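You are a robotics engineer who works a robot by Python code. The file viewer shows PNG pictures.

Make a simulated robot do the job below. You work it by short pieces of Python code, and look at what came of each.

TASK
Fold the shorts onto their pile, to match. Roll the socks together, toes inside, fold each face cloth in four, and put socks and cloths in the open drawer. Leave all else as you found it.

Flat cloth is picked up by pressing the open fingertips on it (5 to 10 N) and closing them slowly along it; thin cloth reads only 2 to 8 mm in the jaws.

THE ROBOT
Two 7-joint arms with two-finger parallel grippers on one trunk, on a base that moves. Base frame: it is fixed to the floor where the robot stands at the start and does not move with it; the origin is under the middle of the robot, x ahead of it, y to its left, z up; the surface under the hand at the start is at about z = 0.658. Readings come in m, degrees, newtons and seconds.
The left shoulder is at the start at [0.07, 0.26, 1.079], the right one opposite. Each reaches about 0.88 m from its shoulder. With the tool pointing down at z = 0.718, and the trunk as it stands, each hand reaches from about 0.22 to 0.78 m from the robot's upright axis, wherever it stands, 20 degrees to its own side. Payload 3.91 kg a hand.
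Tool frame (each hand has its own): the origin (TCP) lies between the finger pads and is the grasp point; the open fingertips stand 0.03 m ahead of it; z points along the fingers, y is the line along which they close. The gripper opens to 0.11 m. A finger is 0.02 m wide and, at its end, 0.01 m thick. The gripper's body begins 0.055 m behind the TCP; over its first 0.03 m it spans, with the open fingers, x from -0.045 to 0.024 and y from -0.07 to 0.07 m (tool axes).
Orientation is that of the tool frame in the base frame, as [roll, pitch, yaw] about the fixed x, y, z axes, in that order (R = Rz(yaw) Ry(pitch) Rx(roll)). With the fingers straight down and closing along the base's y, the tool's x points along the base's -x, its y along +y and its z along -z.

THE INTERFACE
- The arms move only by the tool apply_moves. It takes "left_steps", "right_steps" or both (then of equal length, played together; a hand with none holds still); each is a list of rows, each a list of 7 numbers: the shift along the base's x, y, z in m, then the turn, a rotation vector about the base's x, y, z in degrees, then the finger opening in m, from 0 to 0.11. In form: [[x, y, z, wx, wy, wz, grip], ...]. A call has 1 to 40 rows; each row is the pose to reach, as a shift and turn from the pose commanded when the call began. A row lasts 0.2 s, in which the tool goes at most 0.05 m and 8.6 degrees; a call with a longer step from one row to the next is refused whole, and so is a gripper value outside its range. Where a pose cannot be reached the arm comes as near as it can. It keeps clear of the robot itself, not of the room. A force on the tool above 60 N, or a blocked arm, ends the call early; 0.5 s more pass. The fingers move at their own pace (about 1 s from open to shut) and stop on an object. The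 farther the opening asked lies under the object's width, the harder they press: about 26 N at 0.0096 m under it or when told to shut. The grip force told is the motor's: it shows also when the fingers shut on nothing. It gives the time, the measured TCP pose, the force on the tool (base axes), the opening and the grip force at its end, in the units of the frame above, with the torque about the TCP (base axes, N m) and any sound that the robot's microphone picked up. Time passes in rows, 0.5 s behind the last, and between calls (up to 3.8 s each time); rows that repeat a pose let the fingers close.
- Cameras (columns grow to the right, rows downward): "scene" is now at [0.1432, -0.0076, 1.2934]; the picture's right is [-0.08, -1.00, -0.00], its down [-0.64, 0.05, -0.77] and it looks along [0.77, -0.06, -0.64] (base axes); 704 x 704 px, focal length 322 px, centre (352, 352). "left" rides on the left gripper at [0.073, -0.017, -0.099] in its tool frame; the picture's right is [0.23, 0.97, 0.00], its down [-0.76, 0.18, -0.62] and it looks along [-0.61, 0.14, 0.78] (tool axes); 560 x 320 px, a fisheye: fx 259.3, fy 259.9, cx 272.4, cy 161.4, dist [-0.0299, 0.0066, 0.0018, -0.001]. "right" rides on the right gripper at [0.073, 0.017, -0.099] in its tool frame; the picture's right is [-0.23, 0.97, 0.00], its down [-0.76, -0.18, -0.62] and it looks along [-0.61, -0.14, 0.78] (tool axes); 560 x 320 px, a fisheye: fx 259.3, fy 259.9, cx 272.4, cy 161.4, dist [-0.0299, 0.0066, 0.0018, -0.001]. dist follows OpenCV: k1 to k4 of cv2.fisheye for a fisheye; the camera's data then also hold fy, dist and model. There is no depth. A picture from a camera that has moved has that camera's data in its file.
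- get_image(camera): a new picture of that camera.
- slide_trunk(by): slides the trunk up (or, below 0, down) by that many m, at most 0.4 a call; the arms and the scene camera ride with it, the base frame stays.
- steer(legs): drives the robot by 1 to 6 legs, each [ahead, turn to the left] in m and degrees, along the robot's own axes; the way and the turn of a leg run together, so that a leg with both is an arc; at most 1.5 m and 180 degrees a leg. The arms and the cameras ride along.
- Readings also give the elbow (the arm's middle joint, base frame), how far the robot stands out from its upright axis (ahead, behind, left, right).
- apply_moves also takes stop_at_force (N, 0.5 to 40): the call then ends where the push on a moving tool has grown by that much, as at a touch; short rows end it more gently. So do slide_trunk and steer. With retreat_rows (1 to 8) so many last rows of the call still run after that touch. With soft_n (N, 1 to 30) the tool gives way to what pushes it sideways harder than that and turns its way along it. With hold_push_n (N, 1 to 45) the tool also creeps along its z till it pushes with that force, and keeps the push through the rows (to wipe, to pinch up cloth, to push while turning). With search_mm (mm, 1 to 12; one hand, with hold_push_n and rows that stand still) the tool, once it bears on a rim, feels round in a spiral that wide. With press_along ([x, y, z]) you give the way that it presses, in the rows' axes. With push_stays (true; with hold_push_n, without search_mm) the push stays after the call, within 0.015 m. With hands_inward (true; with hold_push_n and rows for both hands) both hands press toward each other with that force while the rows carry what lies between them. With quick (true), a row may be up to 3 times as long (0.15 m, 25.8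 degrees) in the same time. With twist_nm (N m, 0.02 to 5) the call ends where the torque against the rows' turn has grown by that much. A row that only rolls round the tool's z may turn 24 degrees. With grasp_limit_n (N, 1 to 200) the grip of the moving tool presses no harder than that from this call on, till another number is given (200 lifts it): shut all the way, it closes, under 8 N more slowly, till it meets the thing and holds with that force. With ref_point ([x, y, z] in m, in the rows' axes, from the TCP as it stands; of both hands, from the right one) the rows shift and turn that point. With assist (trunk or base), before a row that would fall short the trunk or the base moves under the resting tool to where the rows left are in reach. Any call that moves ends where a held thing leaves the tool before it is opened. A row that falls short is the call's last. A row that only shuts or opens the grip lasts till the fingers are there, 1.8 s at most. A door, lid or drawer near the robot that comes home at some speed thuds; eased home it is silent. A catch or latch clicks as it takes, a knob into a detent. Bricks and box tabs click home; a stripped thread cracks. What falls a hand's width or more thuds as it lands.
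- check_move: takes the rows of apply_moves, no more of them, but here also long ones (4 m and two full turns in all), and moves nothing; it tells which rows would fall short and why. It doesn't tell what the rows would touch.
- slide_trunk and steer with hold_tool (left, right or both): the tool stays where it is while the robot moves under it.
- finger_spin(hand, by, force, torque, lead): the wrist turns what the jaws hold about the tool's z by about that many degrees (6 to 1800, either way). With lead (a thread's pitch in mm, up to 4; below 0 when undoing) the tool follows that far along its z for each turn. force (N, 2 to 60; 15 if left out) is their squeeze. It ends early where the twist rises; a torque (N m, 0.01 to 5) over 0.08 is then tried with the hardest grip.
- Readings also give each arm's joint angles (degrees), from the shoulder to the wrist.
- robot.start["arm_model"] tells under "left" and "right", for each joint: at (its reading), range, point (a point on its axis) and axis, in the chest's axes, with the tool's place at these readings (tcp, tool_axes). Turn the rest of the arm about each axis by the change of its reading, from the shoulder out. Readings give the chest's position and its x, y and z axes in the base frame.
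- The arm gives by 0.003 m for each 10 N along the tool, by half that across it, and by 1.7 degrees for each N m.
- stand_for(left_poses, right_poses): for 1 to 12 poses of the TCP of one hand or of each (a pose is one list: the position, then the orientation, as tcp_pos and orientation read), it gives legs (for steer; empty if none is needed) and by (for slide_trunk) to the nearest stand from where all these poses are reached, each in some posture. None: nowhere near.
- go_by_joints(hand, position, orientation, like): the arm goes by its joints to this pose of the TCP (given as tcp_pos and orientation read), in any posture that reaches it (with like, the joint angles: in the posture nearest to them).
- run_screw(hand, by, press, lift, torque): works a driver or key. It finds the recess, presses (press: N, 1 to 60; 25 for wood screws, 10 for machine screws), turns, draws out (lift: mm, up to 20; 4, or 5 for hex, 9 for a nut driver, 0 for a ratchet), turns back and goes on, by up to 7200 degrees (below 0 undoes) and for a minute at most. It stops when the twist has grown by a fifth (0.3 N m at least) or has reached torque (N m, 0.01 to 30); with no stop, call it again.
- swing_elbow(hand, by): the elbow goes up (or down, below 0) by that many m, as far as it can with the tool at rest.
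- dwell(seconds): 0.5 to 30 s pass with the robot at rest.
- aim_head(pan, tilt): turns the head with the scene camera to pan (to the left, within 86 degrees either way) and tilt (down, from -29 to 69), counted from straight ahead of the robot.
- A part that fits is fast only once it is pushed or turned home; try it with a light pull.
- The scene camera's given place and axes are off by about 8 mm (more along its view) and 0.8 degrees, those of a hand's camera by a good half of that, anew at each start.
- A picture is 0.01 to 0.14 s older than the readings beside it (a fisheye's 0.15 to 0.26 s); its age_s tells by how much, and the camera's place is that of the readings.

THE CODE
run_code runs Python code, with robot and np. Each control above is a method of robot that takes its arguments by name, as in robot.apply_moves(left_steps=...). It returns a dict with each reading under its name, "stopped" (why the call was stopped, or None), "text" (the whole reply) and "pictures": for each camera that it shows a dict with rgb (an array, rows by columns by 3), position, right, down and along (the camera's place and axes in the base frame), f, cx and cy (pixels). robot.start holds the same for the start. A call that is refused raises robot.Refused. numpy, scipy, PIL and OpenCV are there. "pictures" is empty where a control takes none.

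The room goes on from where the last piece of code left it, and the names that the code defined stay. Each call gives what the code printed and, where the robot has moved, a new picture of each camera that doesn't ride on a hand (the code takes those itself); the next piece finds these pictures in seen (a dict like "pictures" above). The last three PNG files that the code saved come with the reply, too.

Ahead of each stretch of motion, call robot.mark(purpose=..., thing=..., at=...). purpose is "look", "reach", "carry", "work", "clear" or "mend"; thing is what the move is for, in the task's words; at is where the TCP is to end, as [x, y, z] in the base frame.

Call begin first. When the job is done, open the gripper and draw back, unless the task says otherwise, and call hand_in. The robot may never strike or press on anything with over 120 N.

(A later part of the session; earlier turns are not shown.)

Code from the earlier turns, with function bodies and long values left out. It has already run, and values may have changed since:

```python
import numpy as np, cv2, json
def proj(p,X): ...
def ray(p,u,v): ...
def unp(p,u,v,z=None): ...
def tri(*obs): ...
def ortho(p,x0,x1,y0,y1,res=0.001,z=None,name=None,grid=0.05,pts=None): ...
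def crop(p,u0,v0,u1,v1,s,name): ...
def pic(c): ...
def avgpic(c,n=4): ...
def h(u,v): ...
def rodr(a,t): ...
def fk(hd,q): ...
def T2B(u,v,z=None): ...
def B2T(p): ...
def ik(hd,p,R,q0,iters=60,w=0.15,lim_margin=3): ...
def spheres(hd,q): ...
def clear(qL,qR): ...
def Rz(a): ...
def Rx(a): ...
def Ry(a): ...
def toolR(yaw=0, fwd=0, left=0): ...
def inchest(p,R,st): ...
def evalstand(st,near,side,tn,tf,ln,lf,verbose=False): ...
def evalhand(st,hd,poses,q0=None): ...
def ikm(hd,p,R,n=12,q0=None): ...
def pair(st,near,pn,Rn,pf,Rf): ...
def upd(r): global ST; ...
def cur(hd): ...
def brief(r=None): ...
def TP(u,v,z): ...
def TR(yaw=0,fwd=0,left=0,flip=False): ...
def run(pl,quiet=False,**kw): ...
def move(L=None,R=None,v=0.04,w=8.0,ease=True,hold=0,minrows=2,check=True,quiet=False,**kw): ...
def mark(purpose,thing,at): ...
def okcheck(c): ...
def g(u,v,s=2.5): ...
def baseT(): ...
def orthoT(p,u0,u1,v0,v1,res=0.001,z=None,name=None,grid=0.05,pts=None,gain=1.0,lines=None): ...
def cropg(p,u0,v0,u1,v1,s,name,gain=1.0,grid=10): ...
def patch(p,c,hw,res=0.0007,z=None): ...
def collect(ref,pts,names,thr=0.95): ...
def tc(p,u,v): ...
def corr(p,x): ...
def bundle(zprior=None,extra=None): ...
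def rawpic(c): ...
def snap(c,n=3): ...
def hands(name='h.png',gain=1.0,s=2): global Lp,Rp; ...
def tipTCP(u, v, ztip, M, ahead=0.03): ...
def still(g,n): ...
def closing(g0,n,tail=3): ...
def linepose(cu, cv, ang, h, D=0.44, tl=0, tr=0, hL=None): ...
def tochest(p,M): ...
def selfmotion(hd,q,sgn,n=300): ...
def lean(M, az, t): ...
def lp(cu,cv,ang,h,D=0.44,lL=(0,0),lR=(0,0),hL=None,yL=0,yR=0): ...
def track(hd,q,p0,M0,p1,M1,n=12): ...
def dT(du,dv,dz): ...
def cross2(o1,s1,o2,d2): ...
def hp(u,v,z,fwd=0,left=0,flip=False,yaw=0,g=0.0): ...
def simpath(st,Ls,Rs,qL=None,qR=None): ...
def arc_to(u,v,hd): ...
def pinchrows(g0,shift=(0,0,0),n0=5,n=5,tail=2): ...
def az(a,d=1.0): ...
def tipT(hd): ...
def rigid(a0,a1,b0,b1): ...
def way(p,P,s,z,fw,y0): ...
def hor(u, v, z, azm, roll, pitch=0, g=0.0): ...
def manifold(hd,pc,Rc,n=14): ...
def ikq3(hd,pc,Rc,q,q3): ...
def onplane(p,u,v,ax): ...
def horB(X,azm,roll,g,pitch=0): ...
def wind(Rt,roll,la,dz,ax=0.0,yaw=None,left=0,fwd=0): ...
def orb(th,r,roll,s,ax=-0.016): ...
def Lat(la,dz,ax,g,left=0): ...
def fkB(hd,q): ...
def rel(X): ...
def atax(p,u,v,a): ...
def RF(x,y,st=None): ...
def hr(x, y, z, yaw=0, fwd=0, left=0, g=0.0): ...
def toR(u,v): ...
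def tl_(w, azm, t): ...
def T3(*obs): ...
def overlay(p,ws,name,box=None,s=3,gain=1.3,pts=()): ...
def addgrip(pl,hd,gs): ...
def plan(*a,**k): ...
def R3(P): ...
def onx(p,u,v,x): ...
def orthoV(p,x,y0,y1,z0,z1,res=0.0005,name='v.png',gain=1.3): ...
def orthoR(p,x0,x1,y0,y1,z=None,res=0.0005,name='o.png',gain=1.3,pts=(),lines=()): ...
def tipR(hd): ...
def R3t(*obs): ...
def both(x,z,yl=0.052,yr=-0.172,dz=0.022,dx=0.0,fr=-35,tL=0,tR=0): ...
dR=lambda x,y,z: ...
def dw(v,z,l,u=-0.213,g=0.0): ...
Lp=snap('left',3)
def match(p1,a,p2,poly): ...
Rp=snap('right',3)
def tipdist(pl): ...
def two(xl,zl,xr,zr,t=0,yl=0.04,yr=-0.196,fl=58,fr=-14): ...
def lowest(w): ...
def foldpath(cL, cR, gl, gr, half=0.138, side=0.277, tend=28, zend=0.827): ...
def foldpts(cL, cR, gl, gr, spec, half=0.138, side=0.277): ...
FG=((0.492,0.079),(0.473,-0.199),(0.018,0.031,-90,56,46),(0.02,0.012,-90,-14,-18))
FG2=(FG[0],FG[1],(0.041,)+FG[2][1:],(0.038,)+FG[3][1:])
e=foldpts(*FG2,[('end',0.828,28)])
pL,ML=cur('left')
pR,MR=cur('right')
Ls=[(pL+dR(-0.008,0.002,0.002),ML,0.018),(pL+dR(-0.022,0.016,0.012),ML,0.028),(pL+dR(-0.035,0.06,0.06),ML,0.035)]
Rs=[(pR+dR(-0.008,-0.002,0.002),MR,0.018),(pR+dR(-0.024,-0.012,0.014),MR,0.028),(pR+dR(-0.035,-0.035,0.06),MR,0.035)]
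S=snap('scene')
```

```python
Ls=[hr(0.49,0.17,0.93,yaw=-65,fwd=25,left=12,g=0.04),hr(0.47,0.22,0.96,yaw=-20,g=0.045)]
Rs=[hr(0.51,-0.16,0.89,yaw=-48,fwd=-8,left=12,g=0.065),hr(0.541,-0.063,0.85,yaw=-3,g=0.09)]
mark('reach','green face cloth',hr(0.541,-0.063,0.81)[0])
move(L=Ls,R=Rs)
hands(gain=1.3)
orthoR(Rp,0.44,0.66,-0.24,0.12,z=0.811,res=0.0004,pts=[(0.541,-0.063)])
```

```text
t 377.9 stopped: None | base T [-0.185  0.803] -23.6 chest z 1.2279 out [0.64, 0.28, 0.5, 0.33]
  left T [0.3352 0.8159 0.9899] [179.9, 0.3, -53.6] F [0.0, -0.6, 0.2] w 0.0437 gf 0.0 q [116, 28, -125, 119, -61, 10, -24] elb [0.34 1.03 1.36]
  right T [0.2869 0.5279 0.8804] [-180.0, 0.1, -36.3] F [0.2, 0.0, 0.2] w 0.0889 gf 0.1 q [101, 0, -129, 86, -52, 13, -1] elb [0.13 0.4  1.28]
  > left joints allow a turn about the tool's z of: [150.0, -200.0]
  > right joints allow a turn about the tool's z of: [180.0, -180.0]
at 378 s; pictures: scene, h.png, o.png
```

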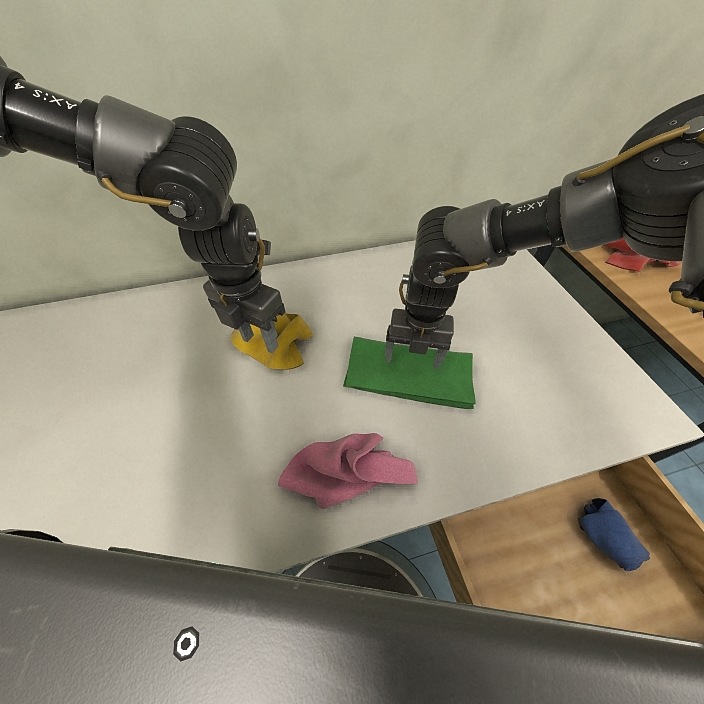

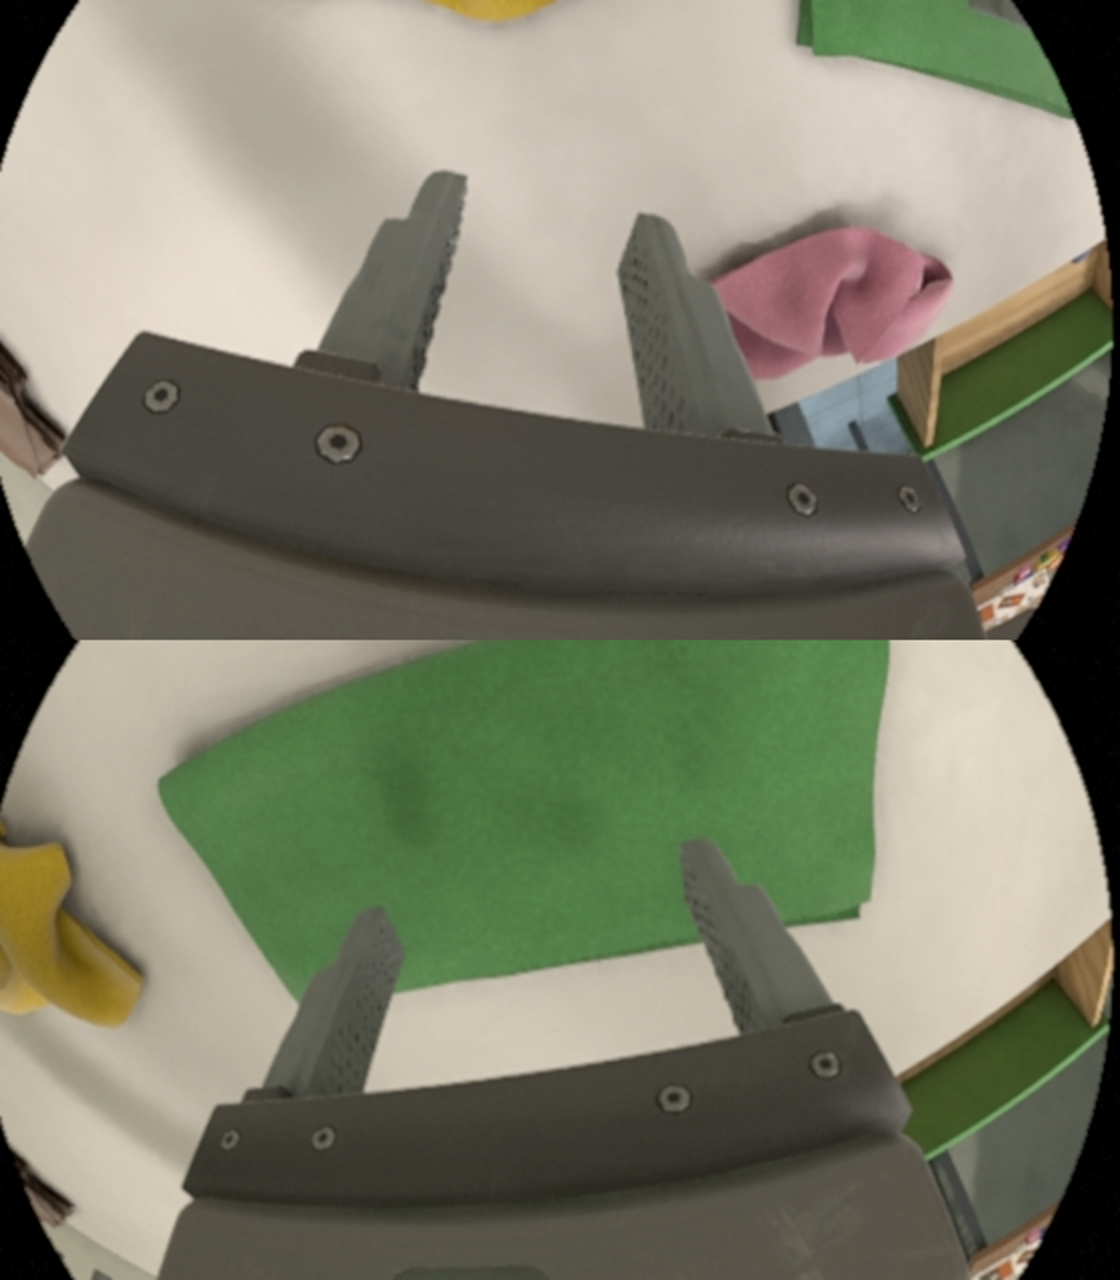

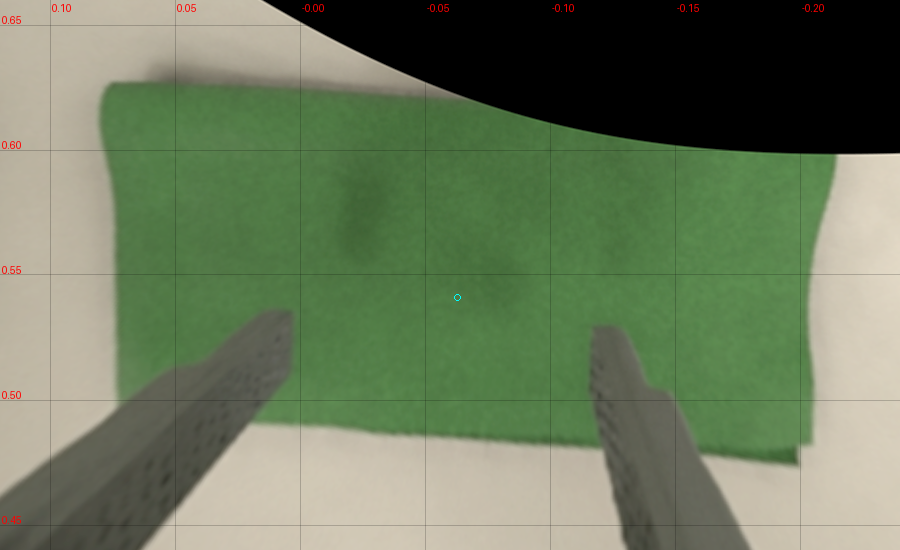

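```python
mark('reach','green face cloth',hr(0.541,-0.063,0.81)[0])
move(R=[hr(0.541,-0.063,0.817,yaw=-3,g=0.09)],v=0.015,quiet=True)
run(dict(right_steps=pinchrows(0.09,n0=5,n=10,tail=4)),hold_push_n=8,grasp_limit_n=14)
hands(gain=1.3)
S=snap('scene',4); cropg(S,345,320,485,420,8,'s.png',gain=1.5,grid=0)
```

```text
t 386.7 stopped: None | base T [-0.185  0.803] -23.6 chest z 1.2289 out [0.63, 0.28, 0.5, 0.33]
  left T [0.3347 0.8163 0.9902] [179.9, 0.2, -53.7] F [0.1, -0.5, 0.1] w 0.0437 gf 0.0 q [116, 28, -125, 119, -61, 10, -24] elb [0.34 1.03 1.36]
  right T [0.2858 0.5295 0.8366] [-179.6, -0.5, -36.6] F [0.8, 0.1, 7.0] w 0.0136 gf 12.1 q [94, 0, -128, 82, -52, 8, -3] elb [0.14 0.4  1.24]
  > right joints allow a turn about the tool's z of: [190.0, -180.0]
at 387 s; pictures: scene, h.png, s.png
```

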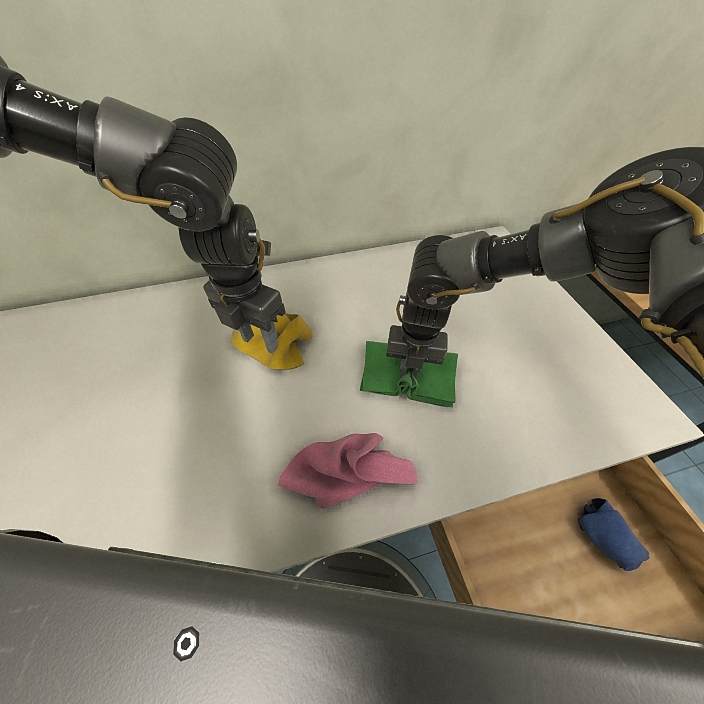

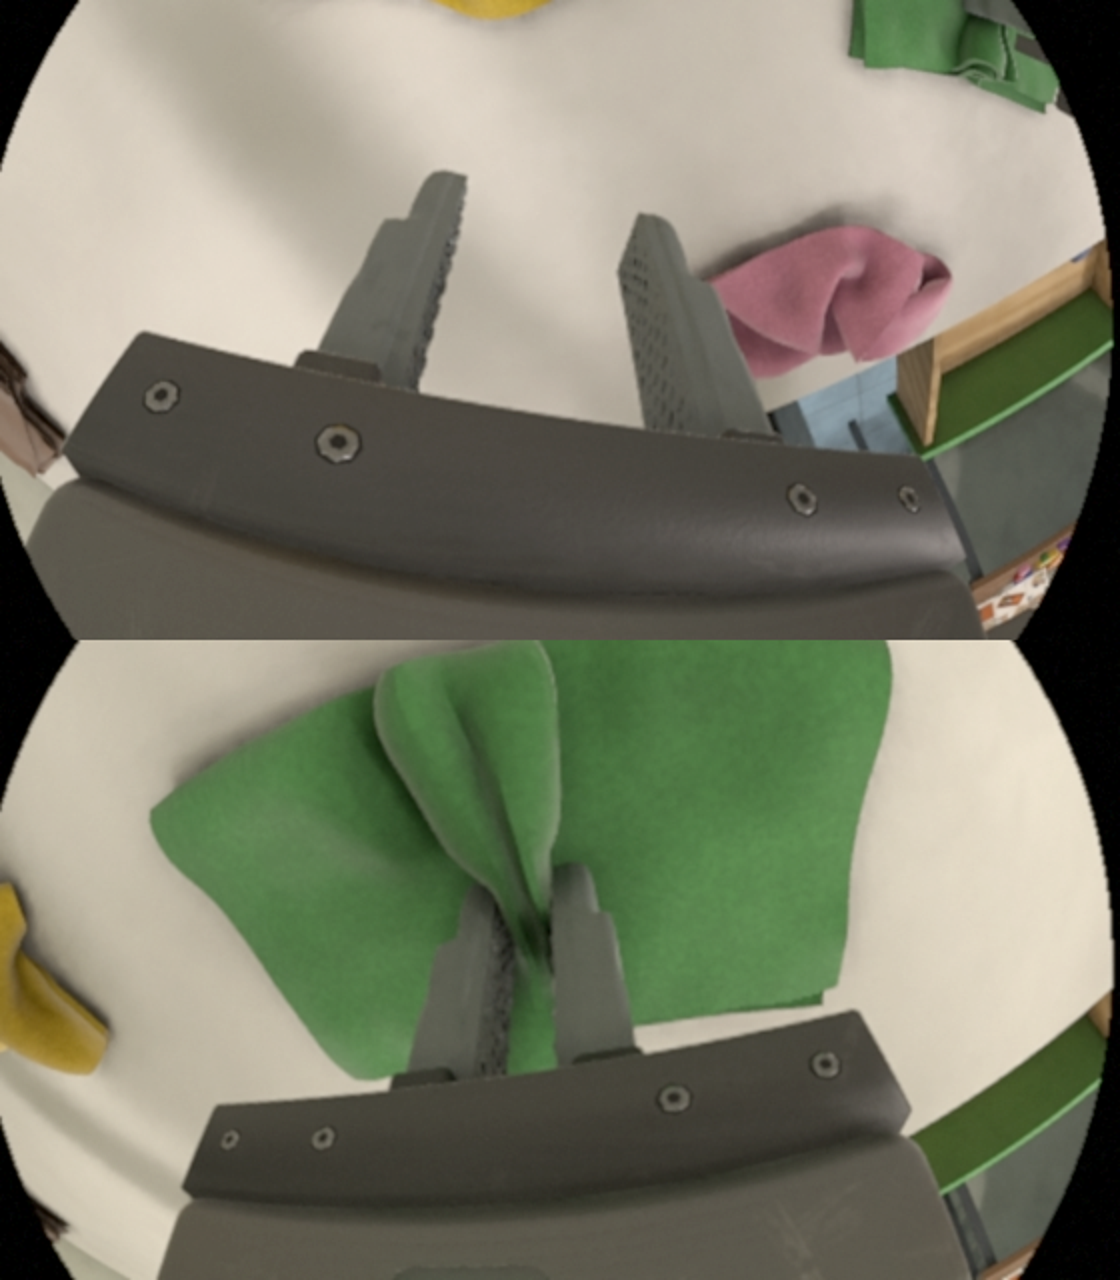

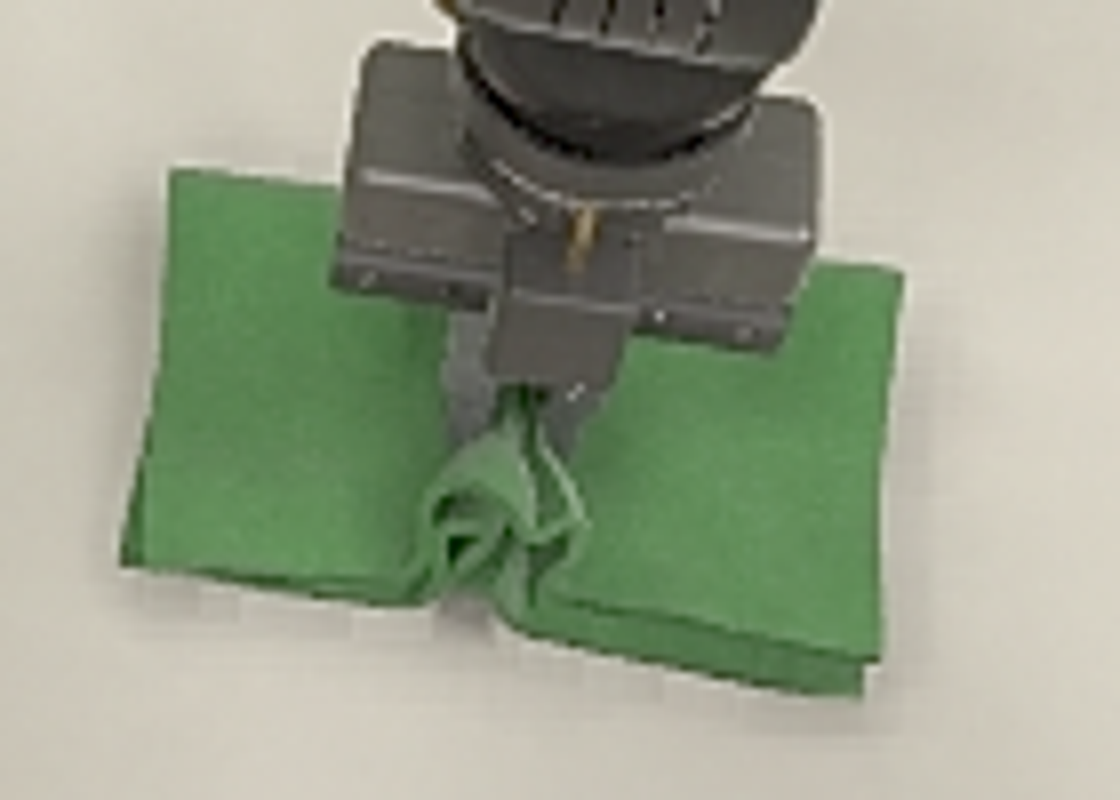

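```python
mark('mend','green face cloth',cur('right')[0])
rows=[[0,0,0,0,0,0,float(g)] for g in np.linspace(0.02,0.091,9)]+still(0.091,2)
run(dict(right_steps=rows),hold_push_n=7)
hands(gain=1.3)
S=snap('scene',4); cropg(S,335,320,485,420,7.5,'s.png',gain=1.5,grid=0)
```

```text
t 395.7 stopped: None | base T [-0.185  0.803] -23.6 chest z 1.2289 out [0.64, 0.28, 0.5, 0.33]
  left T [0.3346 0.8164 0.9902] [179.9, 0.2, -53.7] F [0.0, -0.5, 0.1] w 0.0437 gf 0.1 q [116, 28, -125, 119, -61, 10, -24] elb [0.34 1.03 1.36]
  right T [0.2862 0.5297 0.8363] [-179.8, -0.1, -36.4] F [-0.2, 1.5, 6.8] w 0.0899 gf 0.0 q [94, 0, -128, 82, -52, 9, -4] elb [0.14 0.4  1.24]
  > right joints allow a turn about the tool's z of: [190.0, -180.0]
at 396 s; pictures: scene, h.png, s.png
```

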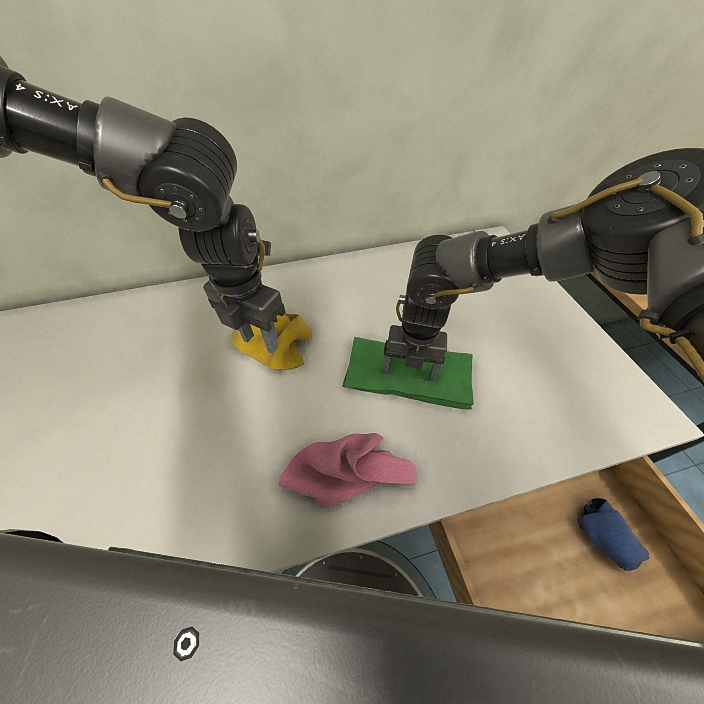

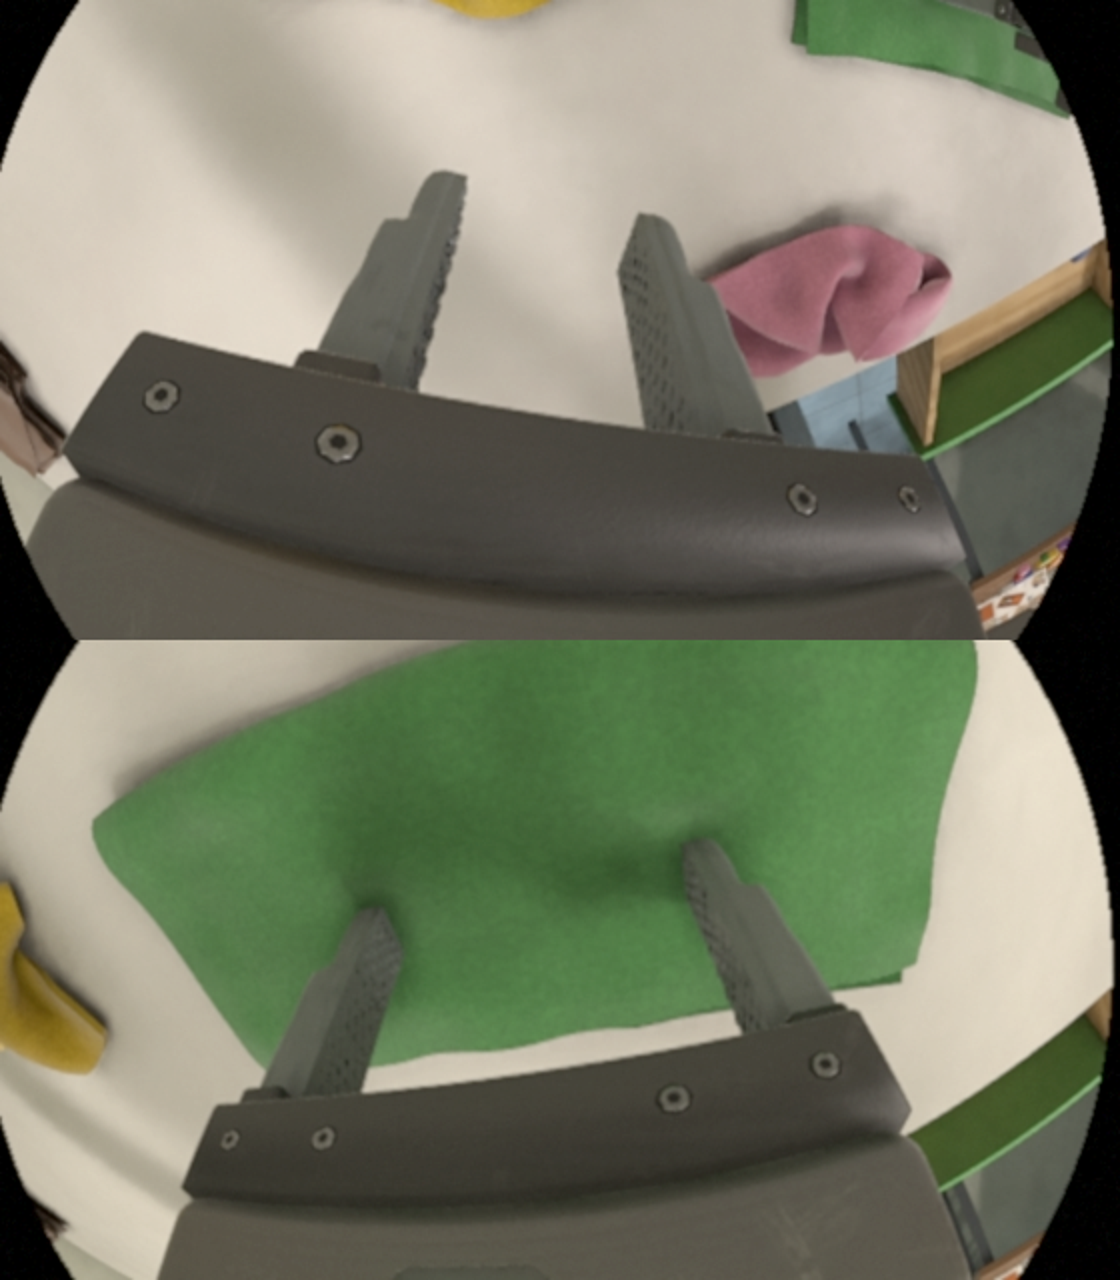

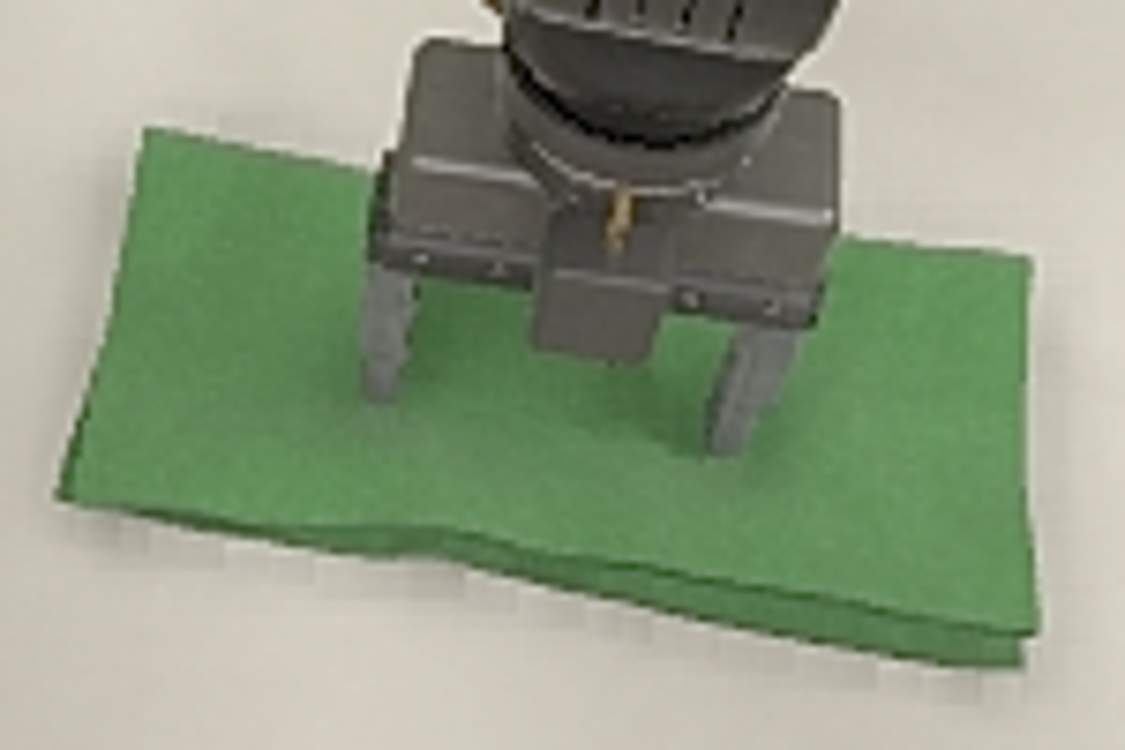

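```python
mark('mend','green face cloth',hr(0.541,-0.063,0.81)[0])
run(plan(R=[hr(0.541,-0.063,0.818,yaw=-3,g=0.091)],v=0.015,minrows=1,ease=False),quiet=True)
run(dict(right_steps=still(0.07,3)),quiet=True)
run(dict(right_steps=pinchrows(0.07,n0=5,n=8,tail=4)),hold_push_n=7)
hands(gain=1.3)
S=snap('scene',4); cropg(S,345,320,485,420,8,'s.png',gain=1.5,grid=0); cropg(Lp,400,0,540,70,8,'l.png',gain=1.4,grid=0)
```

```text
t 404.4 stopped: None | base T [-0.185  0.803] -23.6 chest z 1.2289 out [0.63, 0.28, 0.5, 0.33]
  left T [0.3348 0.8162 0.9901] [179.9, 0.2, -53.7] F [-0.1, -0.3, 0.0] w 0.0437 gf 0.2 q [116, 28, -125, 119, -61, 10, -24] elb [0.34 1.03 1.36]
  right T [0.2855 0.5287 0.8369] [179.9, -0.3, -36.8] F [0.3, -0.2, 6.8] w 0.0129 gf 12.5 q [94, 0, -128, 82, -53, 9, -3] elb [0.14 0.4  1.24]
  > right joints allow a turn about the tool's z of: [190.0, -180.0]
at 404 s; pictures: scene, h.png, s.png, l.png
```

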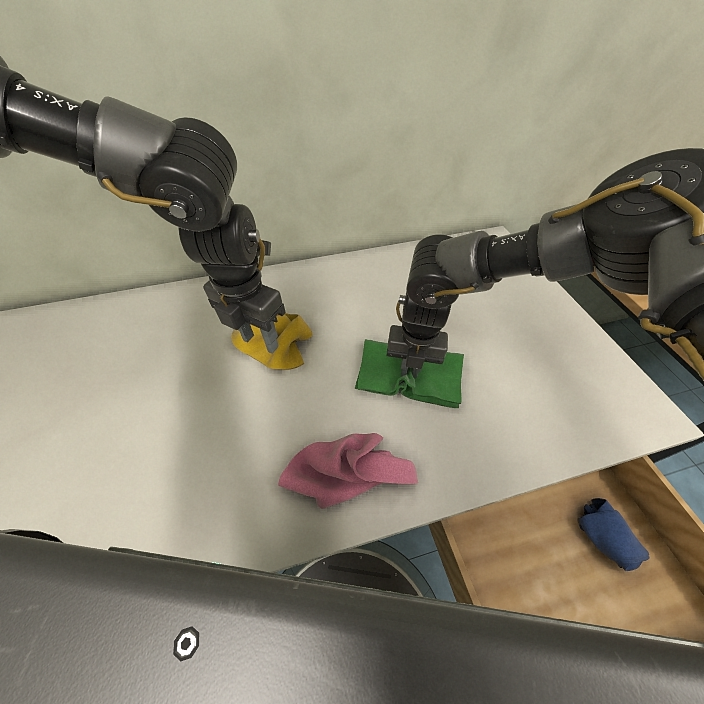

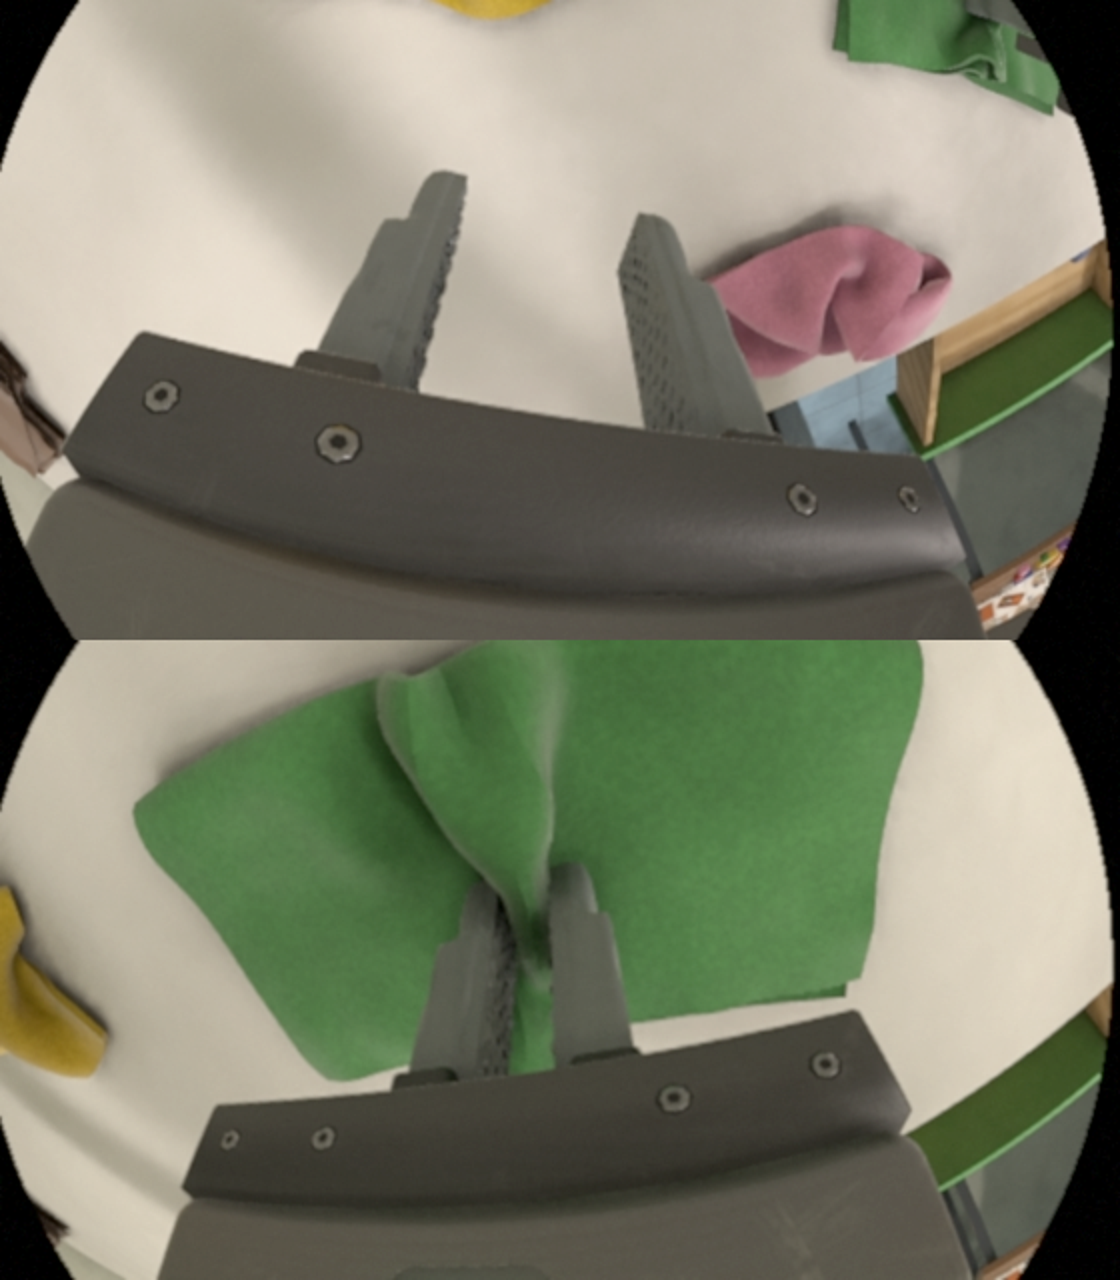

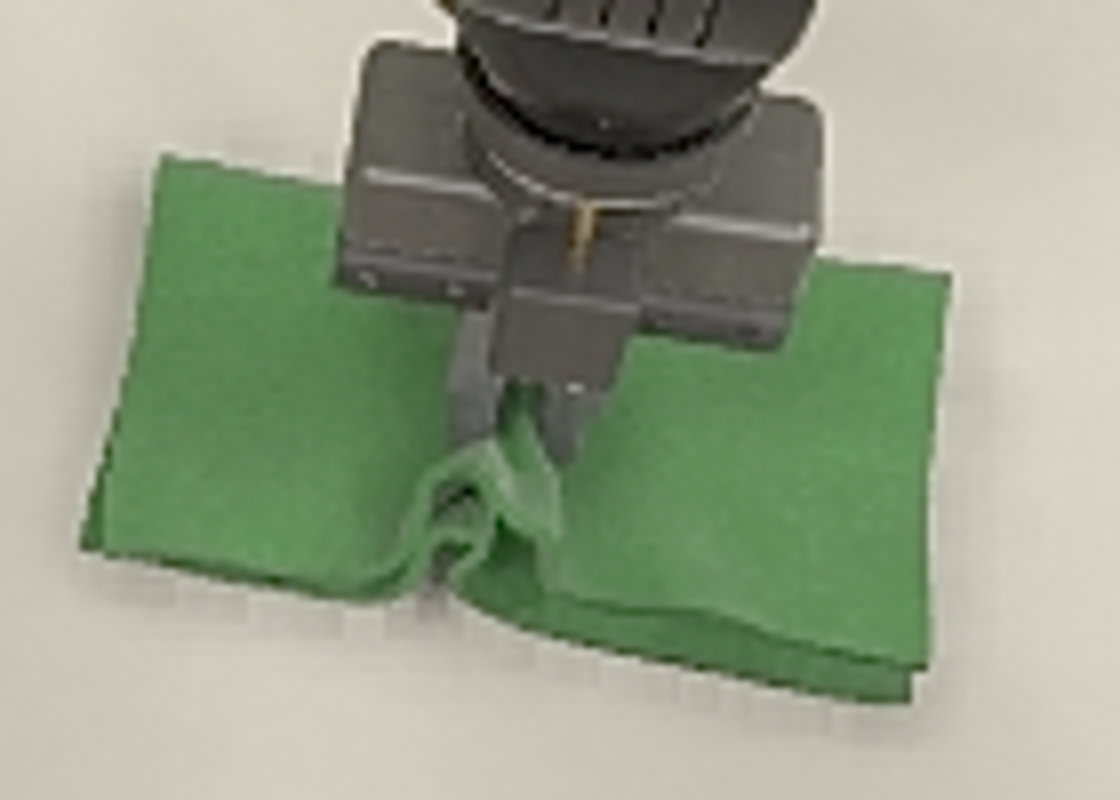

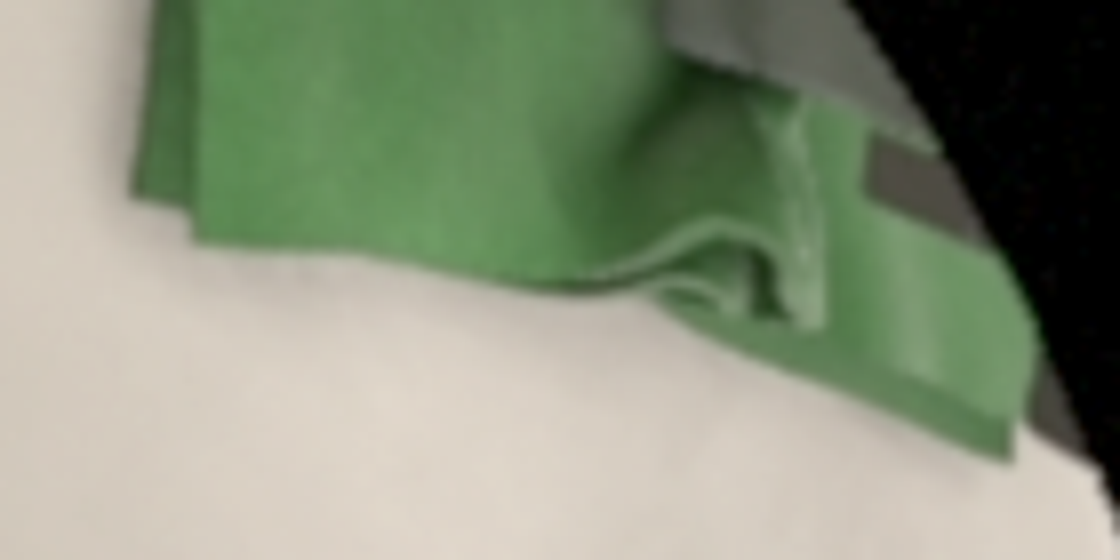

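```python
mark('work','green face cloth',hr(0.541,-0.063,0.87)[0])
move(R=[hr(0.541,-0.063,0.868,yaw=-3)],v=0.012)
hands(gain=1.3)
S=snap('scene',4); cropg(S,345,310,485,420,8,'s.png',gain=1.5,grid=0); cropg(Lp,400,0,540,70,8,'l.png',gain=1.4,grid=0)
```

```text
t 406.9 stopped: None | base T [-0.185  0.803] -23.6 chest z 1.2289 out [0.64, 0.28, 0.5, 0.33]
  left T [0.3352 0.816  0.9899] [179.9, 0.2, -53.7] F [0.0, -0.4, 0.1] w 0.0437 gf 0.0 q [116, 28, -125, 119, -61, 10, -24] elb [0.34 1.03 1.36]
  right T [0.2849 0.5276 0.894 ] [179.8, 0.3, -36.6] F [0.0, 0.2, -0.4] w 0.0119 gf 12.6 q [100, 2, -124, 87, -57, 12, -2] elb [0.13 0.39 1.28]
  > right joints allow a turn about the tool's z of: [180.0, -180.0]
at 407 s; pictures: scene, h.png, s.png, l.png
```

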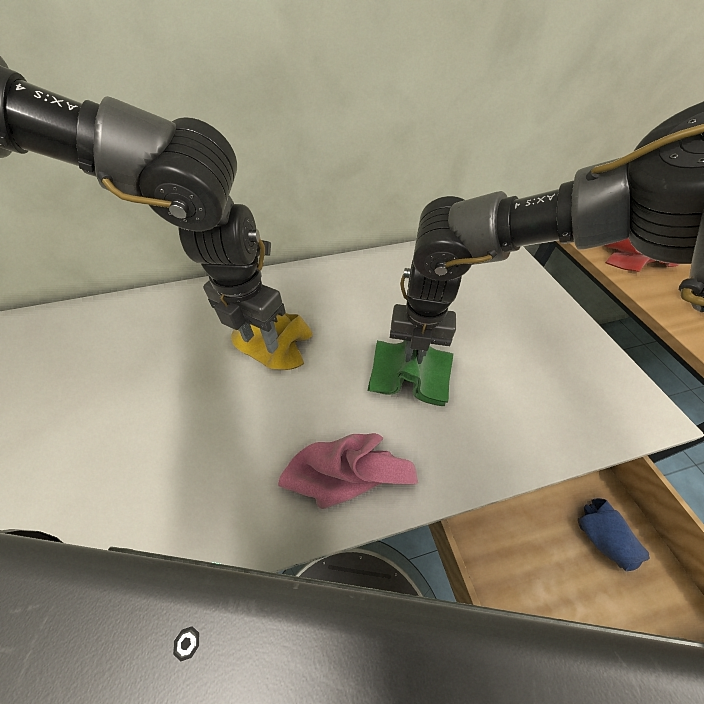

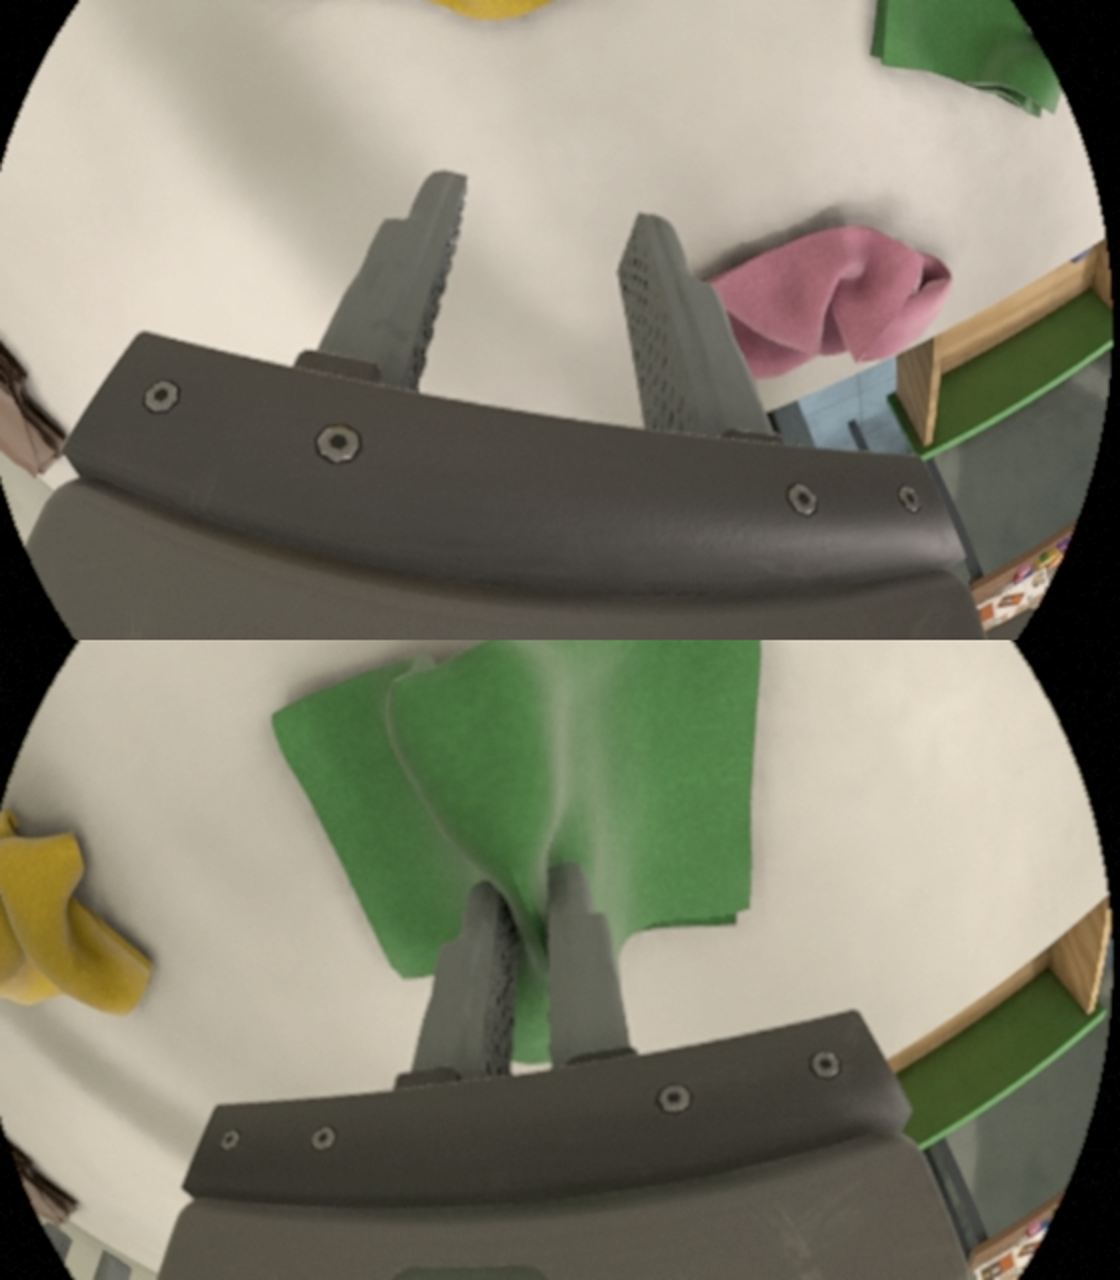

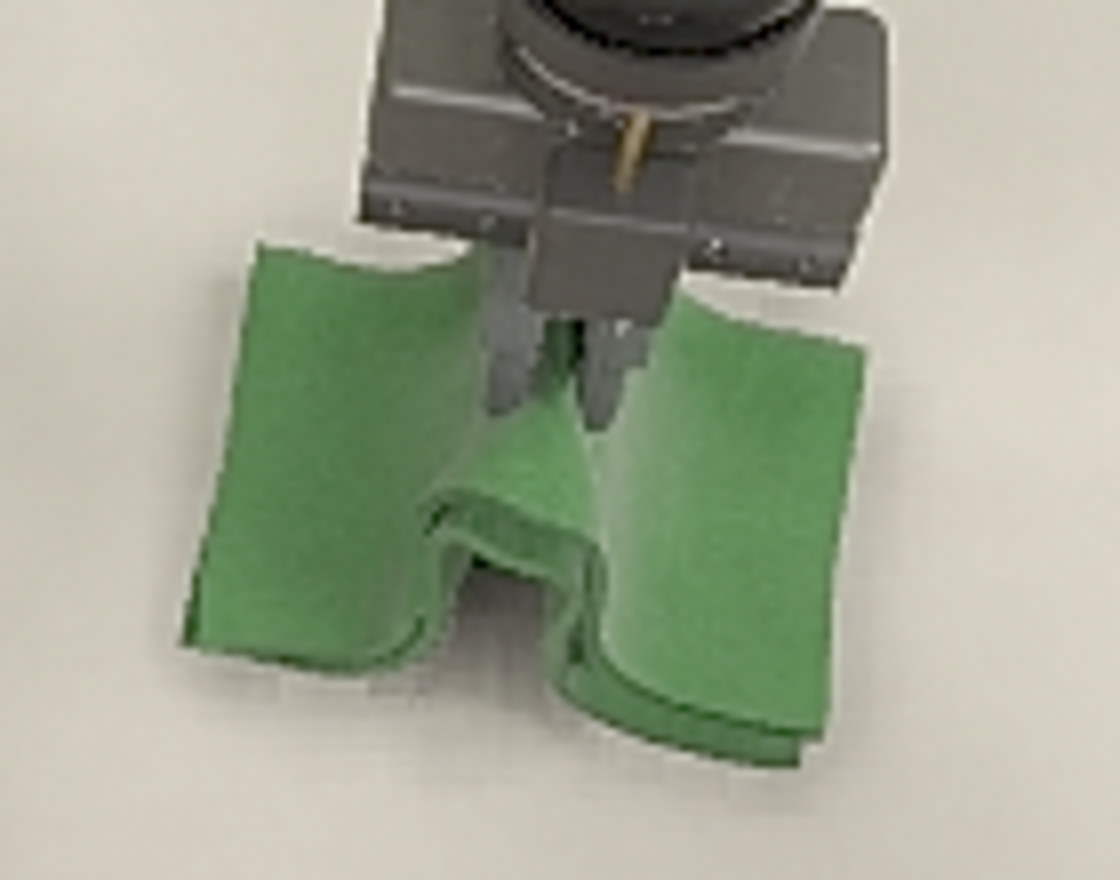

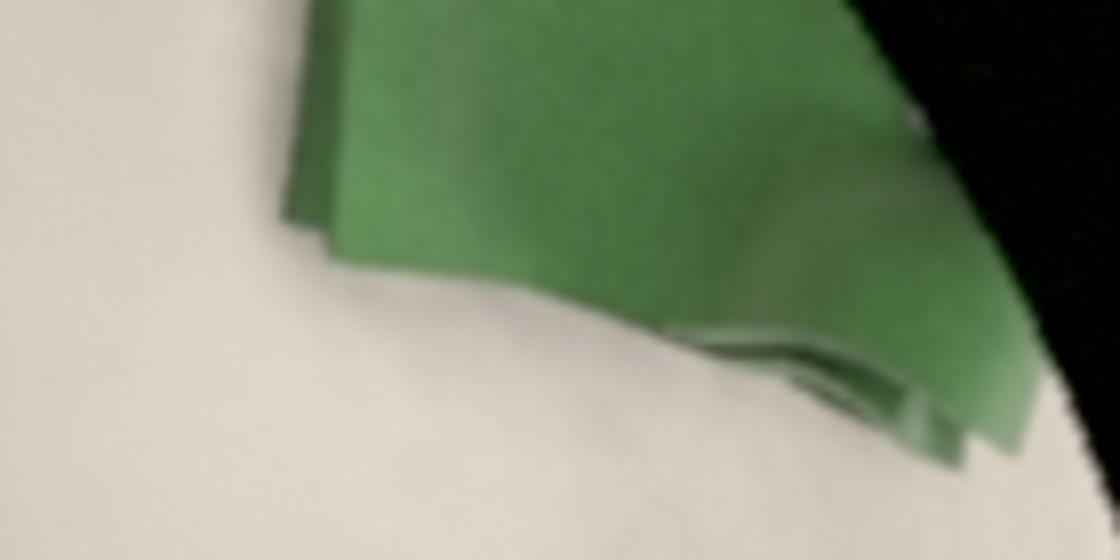

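```python
Rs=[hr(0.541,-0.063,0.92,yaw=-3),hr(0.50,-0.09,0.965,yaw=12)]
mark('work','green face cloth',Rs[-1][0])
move(R=Rs,v=0.016,hold=1)
hands(gain=1.3); hands(gain=1.3)
S=snap('scene',3); cropg(S,370,300,500,430,8,'s.png',gain=1.6,grid=10); cropg(Lp,420,0,560,110,8,'l.png',gain=1.4,grid=10)
```

```text
t 409.4 stopped: None | base T [-0.185  0.803] -23.6 chest z 1.2281 out [0.6, 0.28, 0.5, 0.36]
  left T [0.3354 0.816  0.9898] [179.9, 0.2, -53.7] F [0.0, -0.3, 0.1] w 0.0437 gf 0.1 q [116, 28, -125, 119, -61, 10, -24] elb [0.34 1.03 1.36]
  right T [0.2377 0.52   0.9954] [-179.6, -0.2, -21.4] F [0.0, 0.0, -0.4] w 0.0115 gf 11.7 q [114, 9, -120, 105, -59, 16, -8] elb [0.09 0.36 1.36]
  > right joints allow a turn about the tool's z of: [180.0, -170.0]
at 410 s; pictures: scene, h.png, s.png, l.png
```

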